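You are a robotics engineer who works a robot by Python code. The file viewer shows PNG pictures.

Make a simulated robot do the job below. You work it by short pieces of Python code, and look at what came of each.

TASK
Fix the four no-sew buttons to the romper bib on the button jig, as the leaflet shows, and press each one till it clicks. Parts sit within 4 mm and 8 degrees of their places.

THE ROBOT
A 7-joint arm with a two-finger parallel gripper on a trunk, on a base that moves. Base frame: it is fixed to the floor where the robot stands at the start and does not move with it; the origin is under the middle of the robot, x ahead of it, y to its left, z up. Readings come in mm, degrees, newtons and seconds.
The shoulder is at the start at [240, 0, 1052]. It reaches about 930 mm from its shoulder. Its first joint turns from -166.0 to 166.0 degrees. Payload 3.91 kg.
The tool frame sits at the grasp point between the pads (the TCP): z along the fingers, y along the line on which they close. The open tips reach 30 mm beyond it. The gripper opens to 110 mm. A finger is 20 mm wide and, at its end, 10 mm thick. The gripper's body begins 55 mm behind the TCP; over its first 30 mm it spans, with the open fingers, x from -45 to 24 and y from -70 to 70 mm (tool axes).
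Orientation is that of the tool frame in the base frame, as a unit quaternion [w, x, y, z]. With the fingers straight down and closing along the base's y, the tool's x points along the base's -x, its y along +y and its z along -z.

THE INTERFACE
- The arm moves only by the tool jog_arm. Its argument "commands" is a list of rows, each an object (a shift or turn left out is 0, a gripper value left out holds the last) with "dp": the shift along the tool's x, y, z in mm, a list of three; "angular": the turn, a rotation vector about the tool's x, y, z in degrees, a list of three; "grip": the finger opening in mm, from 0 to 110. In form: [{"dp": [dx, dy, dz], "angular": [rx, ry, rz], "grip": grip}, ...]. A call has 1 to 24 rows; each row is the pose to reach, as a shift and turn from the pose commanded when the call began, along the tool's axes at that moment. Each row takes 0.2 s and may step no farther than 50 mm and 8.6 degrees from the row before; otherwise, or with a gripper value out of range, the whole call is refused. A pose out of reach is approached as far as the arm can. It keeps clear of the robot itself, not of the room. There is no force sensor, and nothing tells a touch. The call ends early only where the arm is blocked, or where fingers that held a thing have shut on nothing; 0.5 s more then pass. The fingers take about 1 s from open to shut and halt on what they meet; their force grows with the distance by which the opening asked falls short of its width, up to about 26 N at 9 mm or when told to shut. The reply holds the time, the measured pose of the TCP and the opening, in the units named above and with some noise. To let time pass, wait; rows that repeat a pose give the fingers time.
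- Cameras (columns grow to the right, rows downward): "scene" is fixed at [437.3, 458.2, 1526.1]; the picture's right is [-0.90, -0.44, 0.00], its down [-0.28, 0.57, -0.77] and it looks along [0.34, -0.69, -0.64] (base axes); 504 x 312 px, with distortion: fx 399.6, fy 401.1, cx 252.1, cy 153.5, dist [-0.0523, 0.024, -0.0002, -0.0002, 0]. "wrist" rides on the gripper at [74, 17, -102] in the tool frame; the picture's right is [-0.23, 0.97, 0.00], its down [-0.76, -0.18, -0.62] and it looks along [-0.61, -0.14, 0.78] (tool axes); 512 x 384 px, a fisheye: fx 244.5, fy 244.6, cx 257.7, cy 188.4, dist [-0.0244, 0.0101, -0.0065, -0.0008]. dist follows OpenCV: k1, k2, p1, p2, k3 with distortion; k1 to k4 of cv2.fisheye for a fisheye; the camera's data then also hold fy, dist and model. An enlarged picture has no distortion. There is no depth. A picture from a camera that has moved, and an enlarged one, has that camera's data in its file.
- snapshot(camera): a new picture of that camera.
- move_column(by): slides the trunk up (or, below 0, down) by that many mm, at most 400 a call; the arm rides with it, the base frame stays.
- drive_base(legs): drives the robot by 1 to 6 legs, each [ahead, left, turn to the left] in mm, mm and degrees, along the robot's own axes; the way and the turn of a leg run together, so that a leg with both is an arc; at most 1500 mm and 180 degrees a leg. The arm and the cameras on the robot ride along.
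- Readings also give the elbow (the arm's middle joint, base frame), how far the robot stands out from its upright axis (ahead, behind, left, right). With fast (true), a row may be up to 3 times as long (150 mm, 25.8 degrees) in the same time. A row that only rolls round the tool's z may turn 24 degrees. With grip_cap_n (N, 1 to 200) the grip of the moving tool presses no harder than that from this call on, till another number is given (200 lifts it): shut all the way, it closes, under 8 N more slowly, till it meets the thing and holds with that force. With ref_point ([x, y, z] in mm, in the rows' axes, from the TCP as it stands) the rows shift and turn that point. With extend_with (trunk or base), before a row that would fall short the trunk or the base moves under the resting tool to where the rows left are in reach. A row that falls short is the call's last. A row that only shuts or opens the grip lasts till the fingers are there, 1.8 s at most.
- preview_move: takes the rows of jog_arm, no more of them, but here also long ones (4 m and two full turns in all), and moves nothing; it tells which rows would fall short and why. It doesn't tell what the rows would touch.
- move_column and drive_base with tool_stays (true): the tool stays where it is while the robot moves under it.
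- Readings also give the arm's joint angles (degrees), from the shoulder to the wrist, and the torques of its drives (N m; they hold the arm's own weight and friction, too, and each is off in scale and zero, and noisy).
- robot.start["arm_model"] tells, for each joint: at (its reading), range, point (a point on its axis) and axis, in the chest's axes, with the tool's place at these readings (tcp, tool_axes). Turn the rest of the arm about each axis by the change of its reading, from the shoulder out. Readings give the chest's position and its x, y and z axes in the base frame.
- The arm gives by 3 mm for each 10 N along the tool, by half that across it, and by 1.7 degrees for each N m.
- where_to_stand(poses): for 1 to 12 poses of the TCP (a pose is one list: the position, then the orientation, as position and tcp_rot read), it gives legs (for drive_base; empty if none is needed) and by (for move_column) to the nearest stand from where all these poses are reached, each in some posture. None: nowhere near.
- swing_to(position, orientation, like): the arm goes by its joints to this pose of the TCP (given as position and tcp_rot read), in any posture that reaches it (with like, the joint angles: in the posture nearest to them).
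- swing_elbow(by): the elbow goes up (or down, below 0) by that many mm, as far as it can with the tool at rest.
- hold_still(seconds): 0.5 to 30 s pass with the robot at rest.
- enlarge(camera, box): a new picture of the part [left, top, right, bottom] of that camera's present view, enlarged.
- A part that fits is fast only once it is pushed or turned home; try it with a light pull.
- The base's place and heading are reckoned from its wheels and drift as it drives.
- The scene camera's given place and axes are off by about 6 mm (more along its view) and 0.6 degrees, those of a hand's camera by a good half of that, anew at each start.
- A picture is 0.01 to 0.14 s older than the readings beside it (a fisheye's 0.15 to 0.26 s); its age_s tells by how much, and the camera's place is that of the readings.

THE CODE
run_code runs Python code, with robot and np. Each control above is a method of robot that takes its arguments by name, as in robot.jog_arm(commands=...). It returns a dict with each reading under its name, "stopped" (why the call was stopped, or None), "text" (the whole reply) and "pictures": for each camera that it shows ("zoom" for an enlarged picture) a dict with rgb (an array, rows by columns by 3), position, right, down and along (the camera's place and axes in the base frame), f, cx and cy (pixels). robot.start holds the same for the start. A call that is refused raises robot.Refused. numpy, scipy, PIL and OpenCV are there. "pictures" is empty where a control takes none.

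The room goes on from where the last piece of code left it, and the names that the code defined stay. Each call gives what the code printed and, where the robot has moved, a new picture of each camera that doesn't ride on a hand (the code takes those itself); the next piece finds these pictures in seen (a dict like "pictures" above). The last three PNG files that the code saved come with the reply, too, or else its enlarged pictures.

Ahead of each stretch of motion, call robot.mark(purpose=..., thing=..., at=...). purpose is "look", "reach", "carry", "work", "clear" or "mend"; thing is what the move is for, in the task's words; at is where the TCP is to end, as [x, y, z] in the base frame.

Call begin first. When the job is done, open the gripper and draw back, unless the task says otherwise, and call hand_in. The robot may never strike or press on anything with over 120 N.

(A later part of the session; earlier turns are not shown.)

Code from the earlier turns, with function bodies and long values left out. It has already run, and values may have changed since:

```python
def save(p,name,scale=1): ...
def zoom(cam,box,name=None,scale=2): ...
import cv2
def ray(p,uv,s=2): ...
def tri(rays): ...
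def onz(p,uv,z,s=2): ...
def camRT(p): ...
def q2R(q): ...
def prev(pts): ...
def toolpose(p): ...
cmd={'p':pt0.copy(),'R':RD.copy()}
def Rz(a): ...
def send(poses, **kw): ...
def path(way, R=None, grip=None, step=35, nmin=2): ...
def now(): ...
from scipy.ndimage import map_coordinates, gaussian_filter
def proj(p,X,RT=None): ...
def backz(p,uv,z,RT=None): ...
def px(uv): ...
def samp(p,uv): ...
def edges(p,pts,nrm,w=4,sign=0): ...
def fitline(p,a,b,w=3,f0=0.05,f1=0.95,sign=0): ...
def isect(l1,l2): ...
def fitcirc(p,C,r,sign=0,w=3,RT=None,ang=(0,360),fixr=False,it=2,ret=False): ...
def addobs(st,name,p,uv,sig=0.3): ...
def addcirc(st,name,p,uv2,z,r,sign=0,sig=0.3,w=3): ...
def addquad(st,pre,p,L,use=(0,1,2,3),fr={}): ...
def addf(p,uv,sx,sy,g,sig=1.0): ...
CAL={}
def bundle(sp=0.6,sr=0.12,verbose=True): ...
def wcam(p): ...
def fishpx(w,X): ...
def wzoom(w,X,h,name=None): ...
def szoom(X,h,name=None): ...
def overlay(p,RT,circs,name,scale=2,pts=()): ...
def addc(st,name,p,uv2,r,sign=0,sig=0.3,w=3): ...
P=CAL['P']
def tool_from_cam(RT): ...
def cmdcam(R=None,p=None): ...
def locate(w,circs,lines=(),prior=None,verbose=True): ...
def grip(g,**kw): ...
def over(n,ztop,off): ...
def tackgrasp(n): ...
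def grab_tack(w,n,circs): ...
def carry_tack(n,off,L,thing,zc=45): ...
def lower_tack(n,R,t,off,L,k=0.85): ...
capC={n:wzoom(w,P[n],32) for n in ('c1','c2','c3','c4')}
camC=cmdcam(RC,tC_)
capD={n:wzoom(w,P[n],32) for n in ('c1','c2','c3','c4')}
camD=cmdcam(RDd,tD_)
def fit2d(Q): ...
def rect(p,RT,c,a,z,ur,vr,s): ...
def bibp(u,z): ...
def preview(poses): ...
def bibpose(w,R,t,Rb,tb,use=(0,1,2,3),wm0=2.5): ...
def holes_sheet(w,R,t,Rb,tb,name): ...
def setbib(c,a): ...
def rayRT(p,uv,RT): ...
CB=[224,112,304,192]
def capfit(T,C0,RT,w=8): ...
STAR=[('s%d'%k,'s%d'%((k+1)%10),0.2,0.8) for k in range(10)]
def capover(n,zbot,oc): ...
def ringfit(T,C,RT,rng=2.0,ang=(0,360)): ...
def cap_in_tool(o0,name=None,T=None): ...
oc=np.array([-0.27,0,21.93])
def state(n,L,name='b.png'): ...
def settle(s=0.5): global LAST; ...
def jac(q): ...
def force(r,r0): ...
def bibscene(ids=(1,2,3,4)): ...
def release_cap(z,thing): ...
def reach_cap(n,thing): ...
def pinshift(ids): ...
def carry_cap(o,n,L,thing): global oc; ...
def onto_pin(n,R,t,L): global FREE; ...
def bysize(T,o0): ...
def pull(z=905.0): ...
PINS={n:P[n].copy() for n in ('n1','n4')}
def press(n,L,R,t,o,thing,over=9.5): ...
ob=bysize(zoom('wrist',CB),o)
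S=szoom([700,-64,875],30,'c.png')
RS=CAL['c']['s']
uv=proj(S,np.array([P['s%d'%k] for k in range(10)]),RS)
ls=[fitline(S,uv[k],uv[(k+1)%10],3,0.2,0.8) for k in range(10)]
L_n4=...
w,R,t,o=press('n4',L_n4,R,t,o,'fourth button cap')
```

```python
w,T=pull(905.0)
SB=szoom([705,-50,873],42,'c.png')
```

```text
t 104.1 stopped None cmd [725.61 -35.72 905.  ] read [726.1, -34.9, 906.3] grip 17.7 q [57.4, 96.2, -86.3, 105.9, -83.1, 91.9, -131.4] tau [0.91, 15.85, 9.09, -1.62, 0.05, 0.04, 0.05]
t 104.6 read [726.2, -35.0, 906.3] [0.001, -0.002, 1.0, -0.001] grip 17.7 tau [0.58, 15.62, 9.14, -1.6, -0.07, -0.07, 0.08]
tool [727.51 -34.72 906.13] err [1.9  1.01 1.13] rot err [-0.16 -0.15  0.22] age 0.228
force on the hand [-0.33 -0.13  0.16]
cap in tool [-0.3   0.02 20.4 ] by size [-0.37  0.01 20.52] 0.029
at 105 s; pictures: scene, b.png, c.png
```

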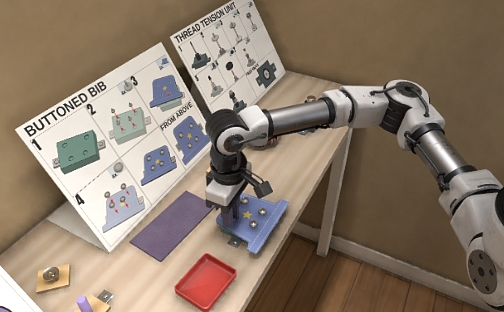

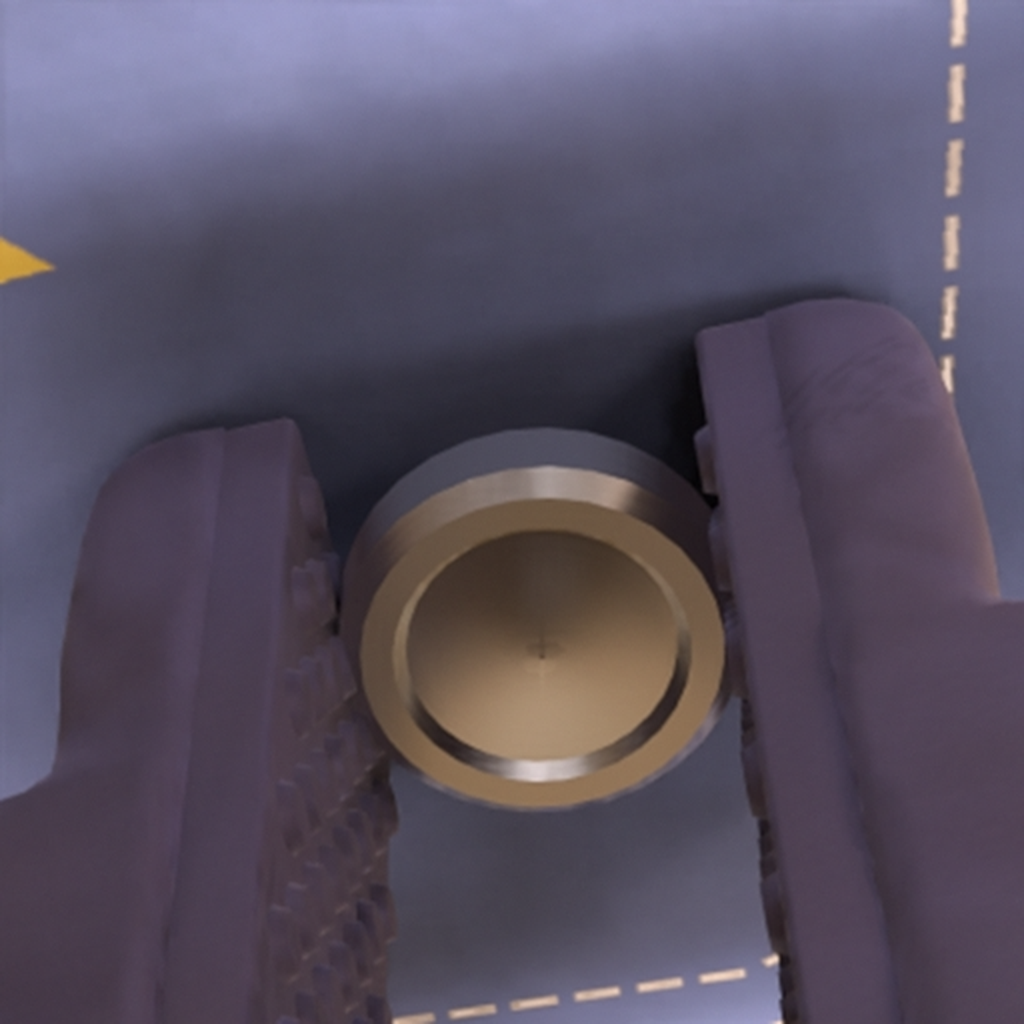

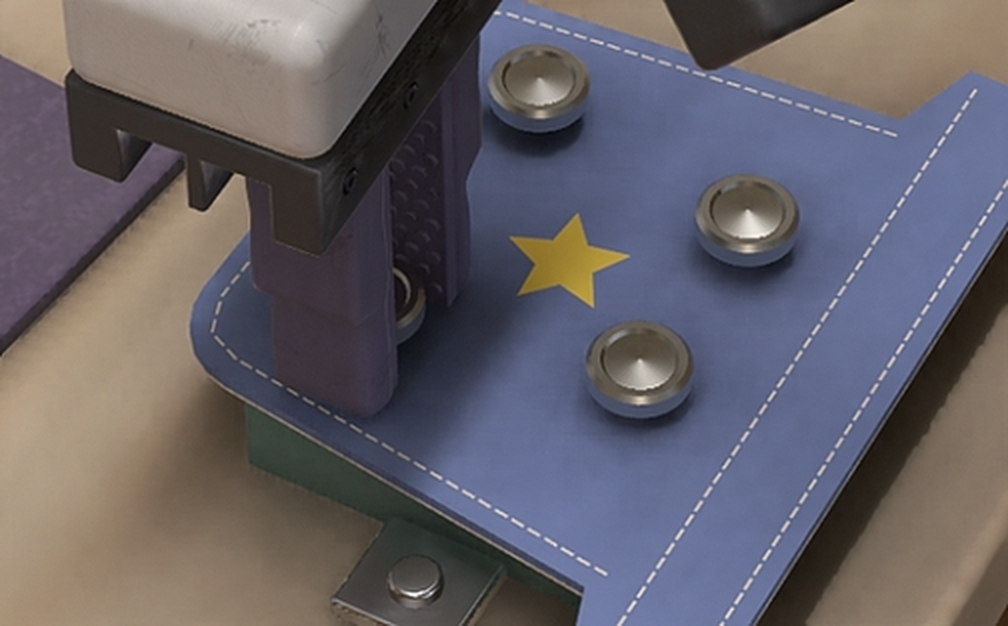

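```python
release_cap(903.6,'fourth button cap')
w=now();R,t=locate(w,*L_n4);RT=cmdcam(R,t)
for i in (1,2,3,4):
    C0=np.r_[P['h%d'%i][:2],882.6];z=wzoom(w,C0,36);C,ro,ri,e=ringfit(z,C0,RT);Cd=RT[1]+(C-RT[1])*7.722/((ro+ri)/2)
    print('button',i,C,'by size',Cd,round(e,3),'to pocket',(Cd-P['p%d'%i])[:2])
for n in ('c2','c3','c4'):
    a,ro,ri,_=ringfit(capC[n],P[n],camC);b,ro2,ri2,_=ringfit(capD[n],P[n],camD)
    x,e=tri([rayRT(capC[n],proj(capC[n],a,camC),camC),rayRT(capD[n],proj(capD[n],b,camD),camD)])
    zs_=[]
    for dx,dy in ((-13,0),(-12,-12),(-12,12),(17,0),(0,17),(0,-17),(15,14),(15,-14)):
        c=backz(capC[n],proj(capC[n],a,camC),855,camC)+[dx,dy,0]
        ok=all(((proj(z_,c+[i,j,0],c_)>2)&(proj(z_,c+[i,j,0],c_)<509)).all() for z_,c_ in ((capC[n],camC),(capD[n],camD)) for i in(-4,4) for j in (-4,4))
        if not ok: continue
        hp=lambda I:(lambda g:(g/gaussian_filter(g,20)).astype(np.float32))(I.astype(float).sum(2))
        A=hp(rect(capC[n],camC,c,0,855,(-4,4),(-4,4),25))[25:-25,25:-25];B=hp(rect(capD[n],camD,c,0,855,(-4,4),(-4,4),25))
        m=cv2.matchTemplate(B,A,cv2.TM_CCOEFF_NORMED);k=np.unravel_index(m.argmax(),m.shape);s=-(np.array(k)-25)/25
        y,e2=tri([rayRT(capC[n],proj(capC[n],c,camC),camC),rayRT(capD[n],proj(capD[n],c+np.r_[s,0],camD),camD)])
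        if m.max()>0.6: zs_.append((round(float(y[2]),2),round(float(m.max()),2)))
    print(n,'top',x,'by size z',(camC[1]+(a-camC[1])*7.722/((ro+ri)/2))[2],'mat',zs_)
S=szoom([705,-50,873],42,'c.png')
```

```text
t 105.2 stopped None cmd [725.61 -35.72 903.6 ] read [725.1, -34.5, 902.9] grip 17.7 q [57.4, 96.1, -86.4, 105.9, -83.2, 91.8, -131.4] tau [0.81, 15.25, 8.48, -1.3, -0.11, -0.15, 0.04]
t 106.1 stopped None cmd [725.61 -35.72 903.6 ] read [725.1, -34.5, 902.7] grip 29.9 q [57.4, 96.1, -86.4, 105.9, -83.2, 91.8, -131.4] tau [0.77, 16.1, 9.05, -1.51, -0.04, -0.06, 0.03]
tool [726.55 -34.72 903.28] err [ 0.94  1.   -0.32] rot err [-0.02 -0.07  0.17] age 0.255
res mm [('lalb', [0.02, 0.01]), ('lalb', [0.02, 0.02]), ('rarb', [-0.01, -0.02]), ('rarb', [-0.02, -0.01]), ('rarc', [-0.04, -0.07]), ('lalc', [0.03, 0.01]), ('uaub', [0.14, 0.11]), ('s2s3', [0.06, 0.05]), ('s3s4', [0.01, -0.02]), ('s4s5', [0.05, 0.05]), ('s5s6', [0.05, 0.06]), ('s6s7', [-0.03, -0.01]), ('s7s8', [0.01, 0.03])]
located [725.7  -34.86 903.78] minus cmd [0.09 0.86 0.18] rot [-0.06 -0.14  0.31]
button 1 [723.58 -95.73 882.6 ] by size [723.32 -95.47 883.03] 0.032 to pocket [ 0.35 -0.02]
button 2 [675.  -83.9 882.6] by size [674.88 -83.6  883.19] 0.017 to pocket [-0.57 -0.06]
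button 3 [677.28 -43.38 882.6 ] by size [677.18 -43.3  883.07] 0.015 to pocket [0.17 0.23]
button 4 [726.14 -34.91 882.6 ] by size [725.87 -34.87 883.02] 0.026 to pocket [0.48 0.62]
c2 top [846.05 -12.4  864.47] by size z 864.3649658546022 mat [(859.68, 0.72), (854.58, 0.92), (855.09, 0.95), (854.56, 0.94), (854.43, 0.65), (854.64, 0.91), (854.71, 0.95)]
c3 top [848.48  27.45 864.56] by size z 864.5053151281141 mat [(859.59, 0.85), (854.82, 0.86), (854.85, 0.94), (854.75, 0.87)]
c4 top [847.86  78.29 864.28] by size z 864.0934322843623 mat [(859.59, 0.84), (855.29, 0.76), (854.13, 0.89)]
at 106 s; pictures: scene, c.png
```

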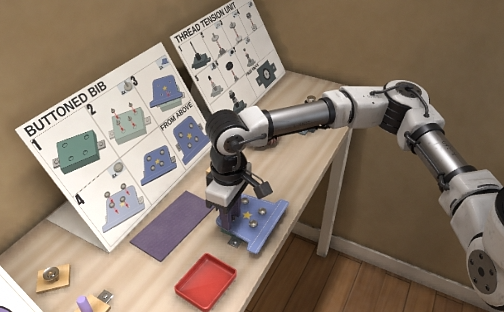

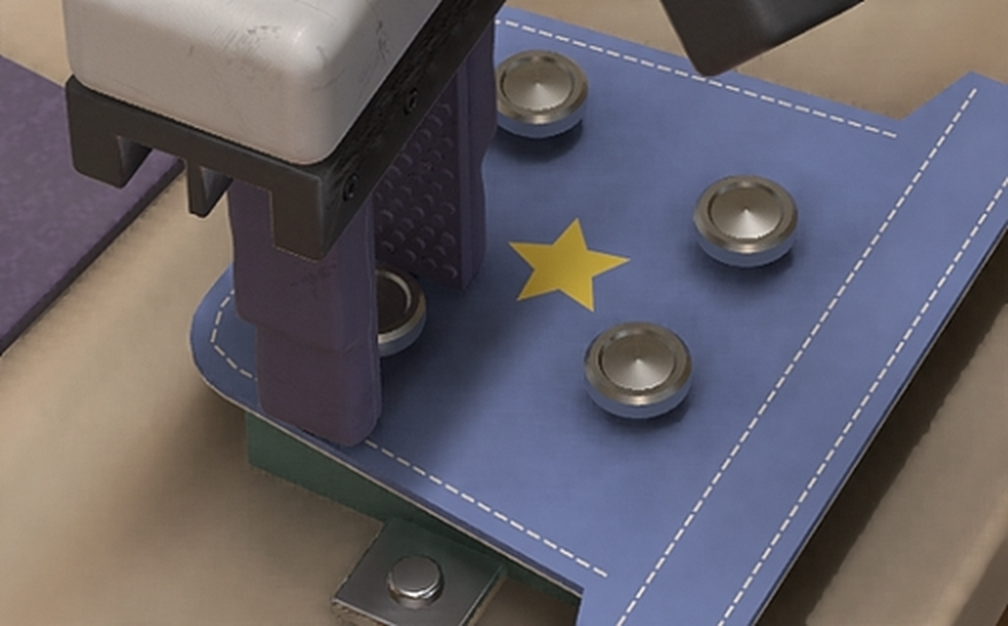

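```python
c0=cmd['p'];tg=np.array([660.,10,1040])
robot.mark(purpose='clear',thing='buttoned romper bib',at=[float(v) for v in tg])
ps=path([c0+[0,0,80],tg],step=36)
ps=[(p,R,(None if i<2 else 110)) for i,(p,R,g) in enumerate(ps)]
r=send(ps)
w=settle(1.0);save(w,'a.png',2)
Z=wzoom(w,[695,-64,875],80,'b.png')
S=zoom('scene',[120,110,320,312],'c.png')
```

```text
t 107.9 stopped None cmd [ 660.   10. 1040.] read [661.3, 9.5, 1040.2] grip 109.3 q [58.2, 106.5, -71.2, 111.8, -67.4, 100.3, -121.7] tau [1.08, 13.77, 8.2, -3.33, 0.05, 0.01, 0.06]
t 108.9 read [661.4, 9.3, 1040.2] [0.002, -0.001, 1.0, 0.002] grip 109.3 tau [0.88, 13.61, 8.22, -3.42, -0.06, -0.11, 0.07]
tool [ 661.63   10.01 1041.26] err [1.63 0.01 1.26] rot err [ 0.29 -0.05  0.24] age 0.229
at 109 s; pictures: scene, a.png, b.png, c.png
```

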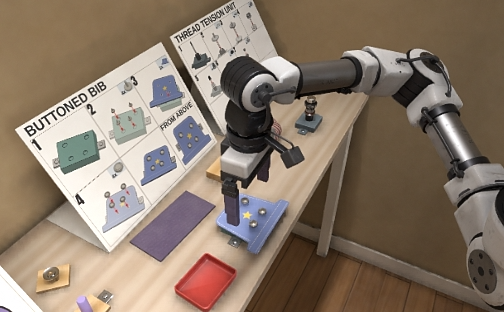

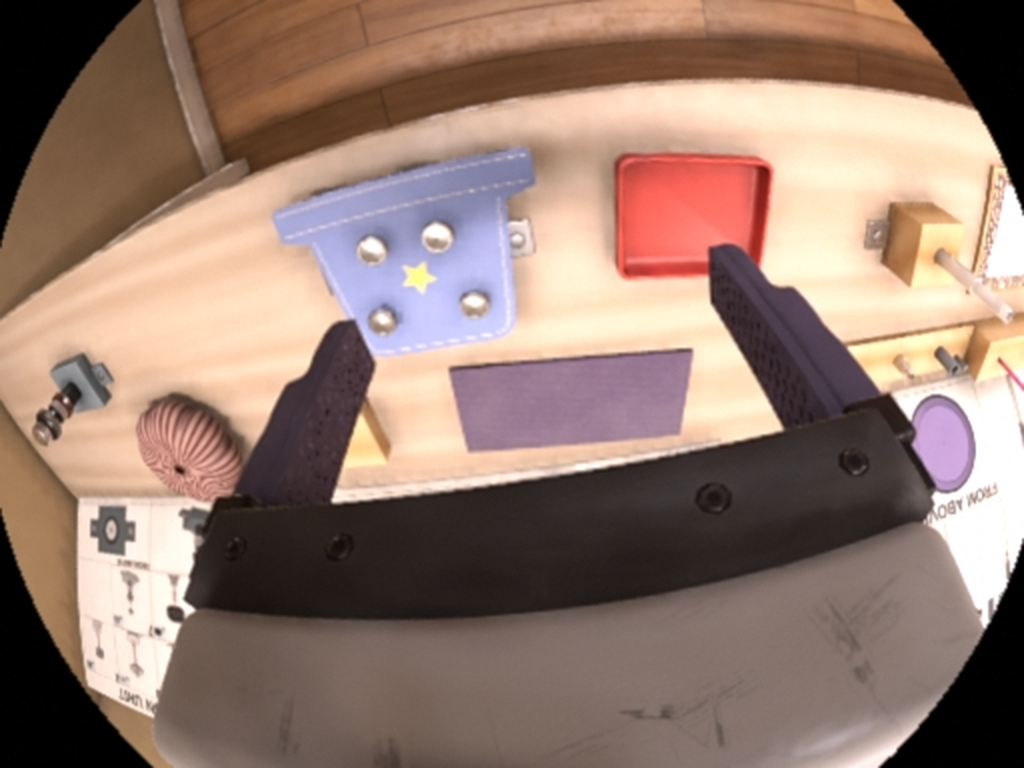

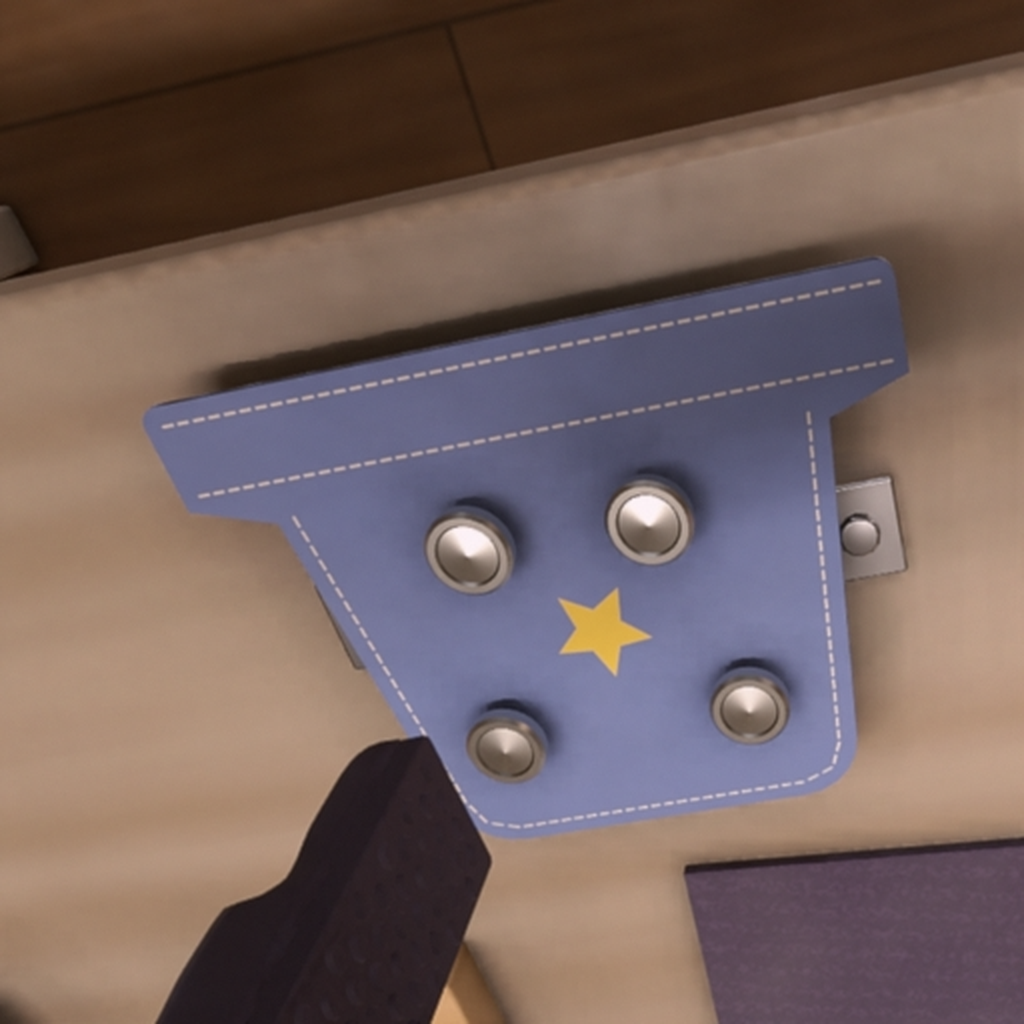

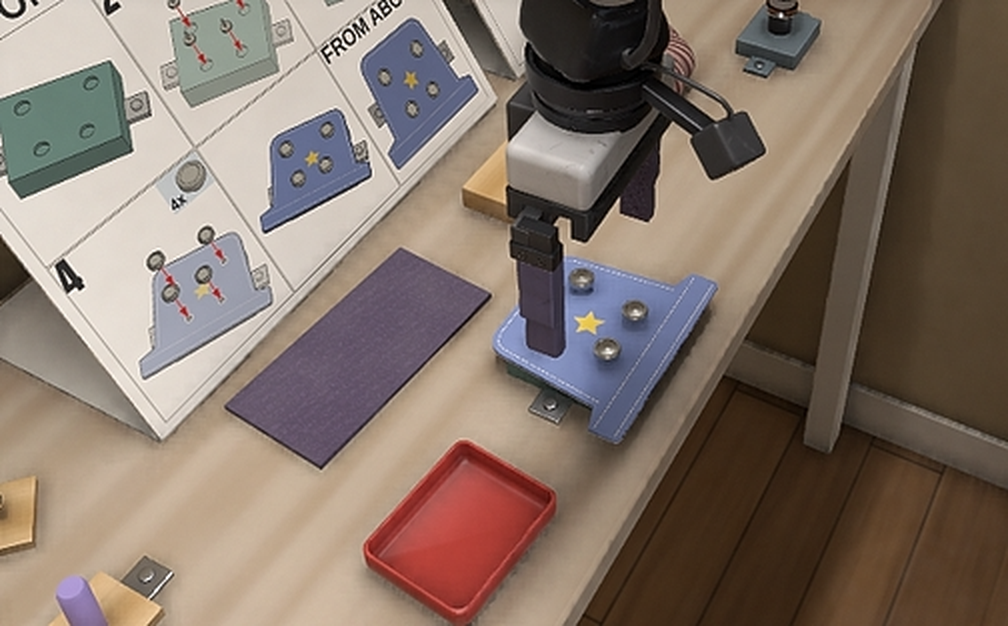

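Request:
hand_in()

```text
Handed in.
```

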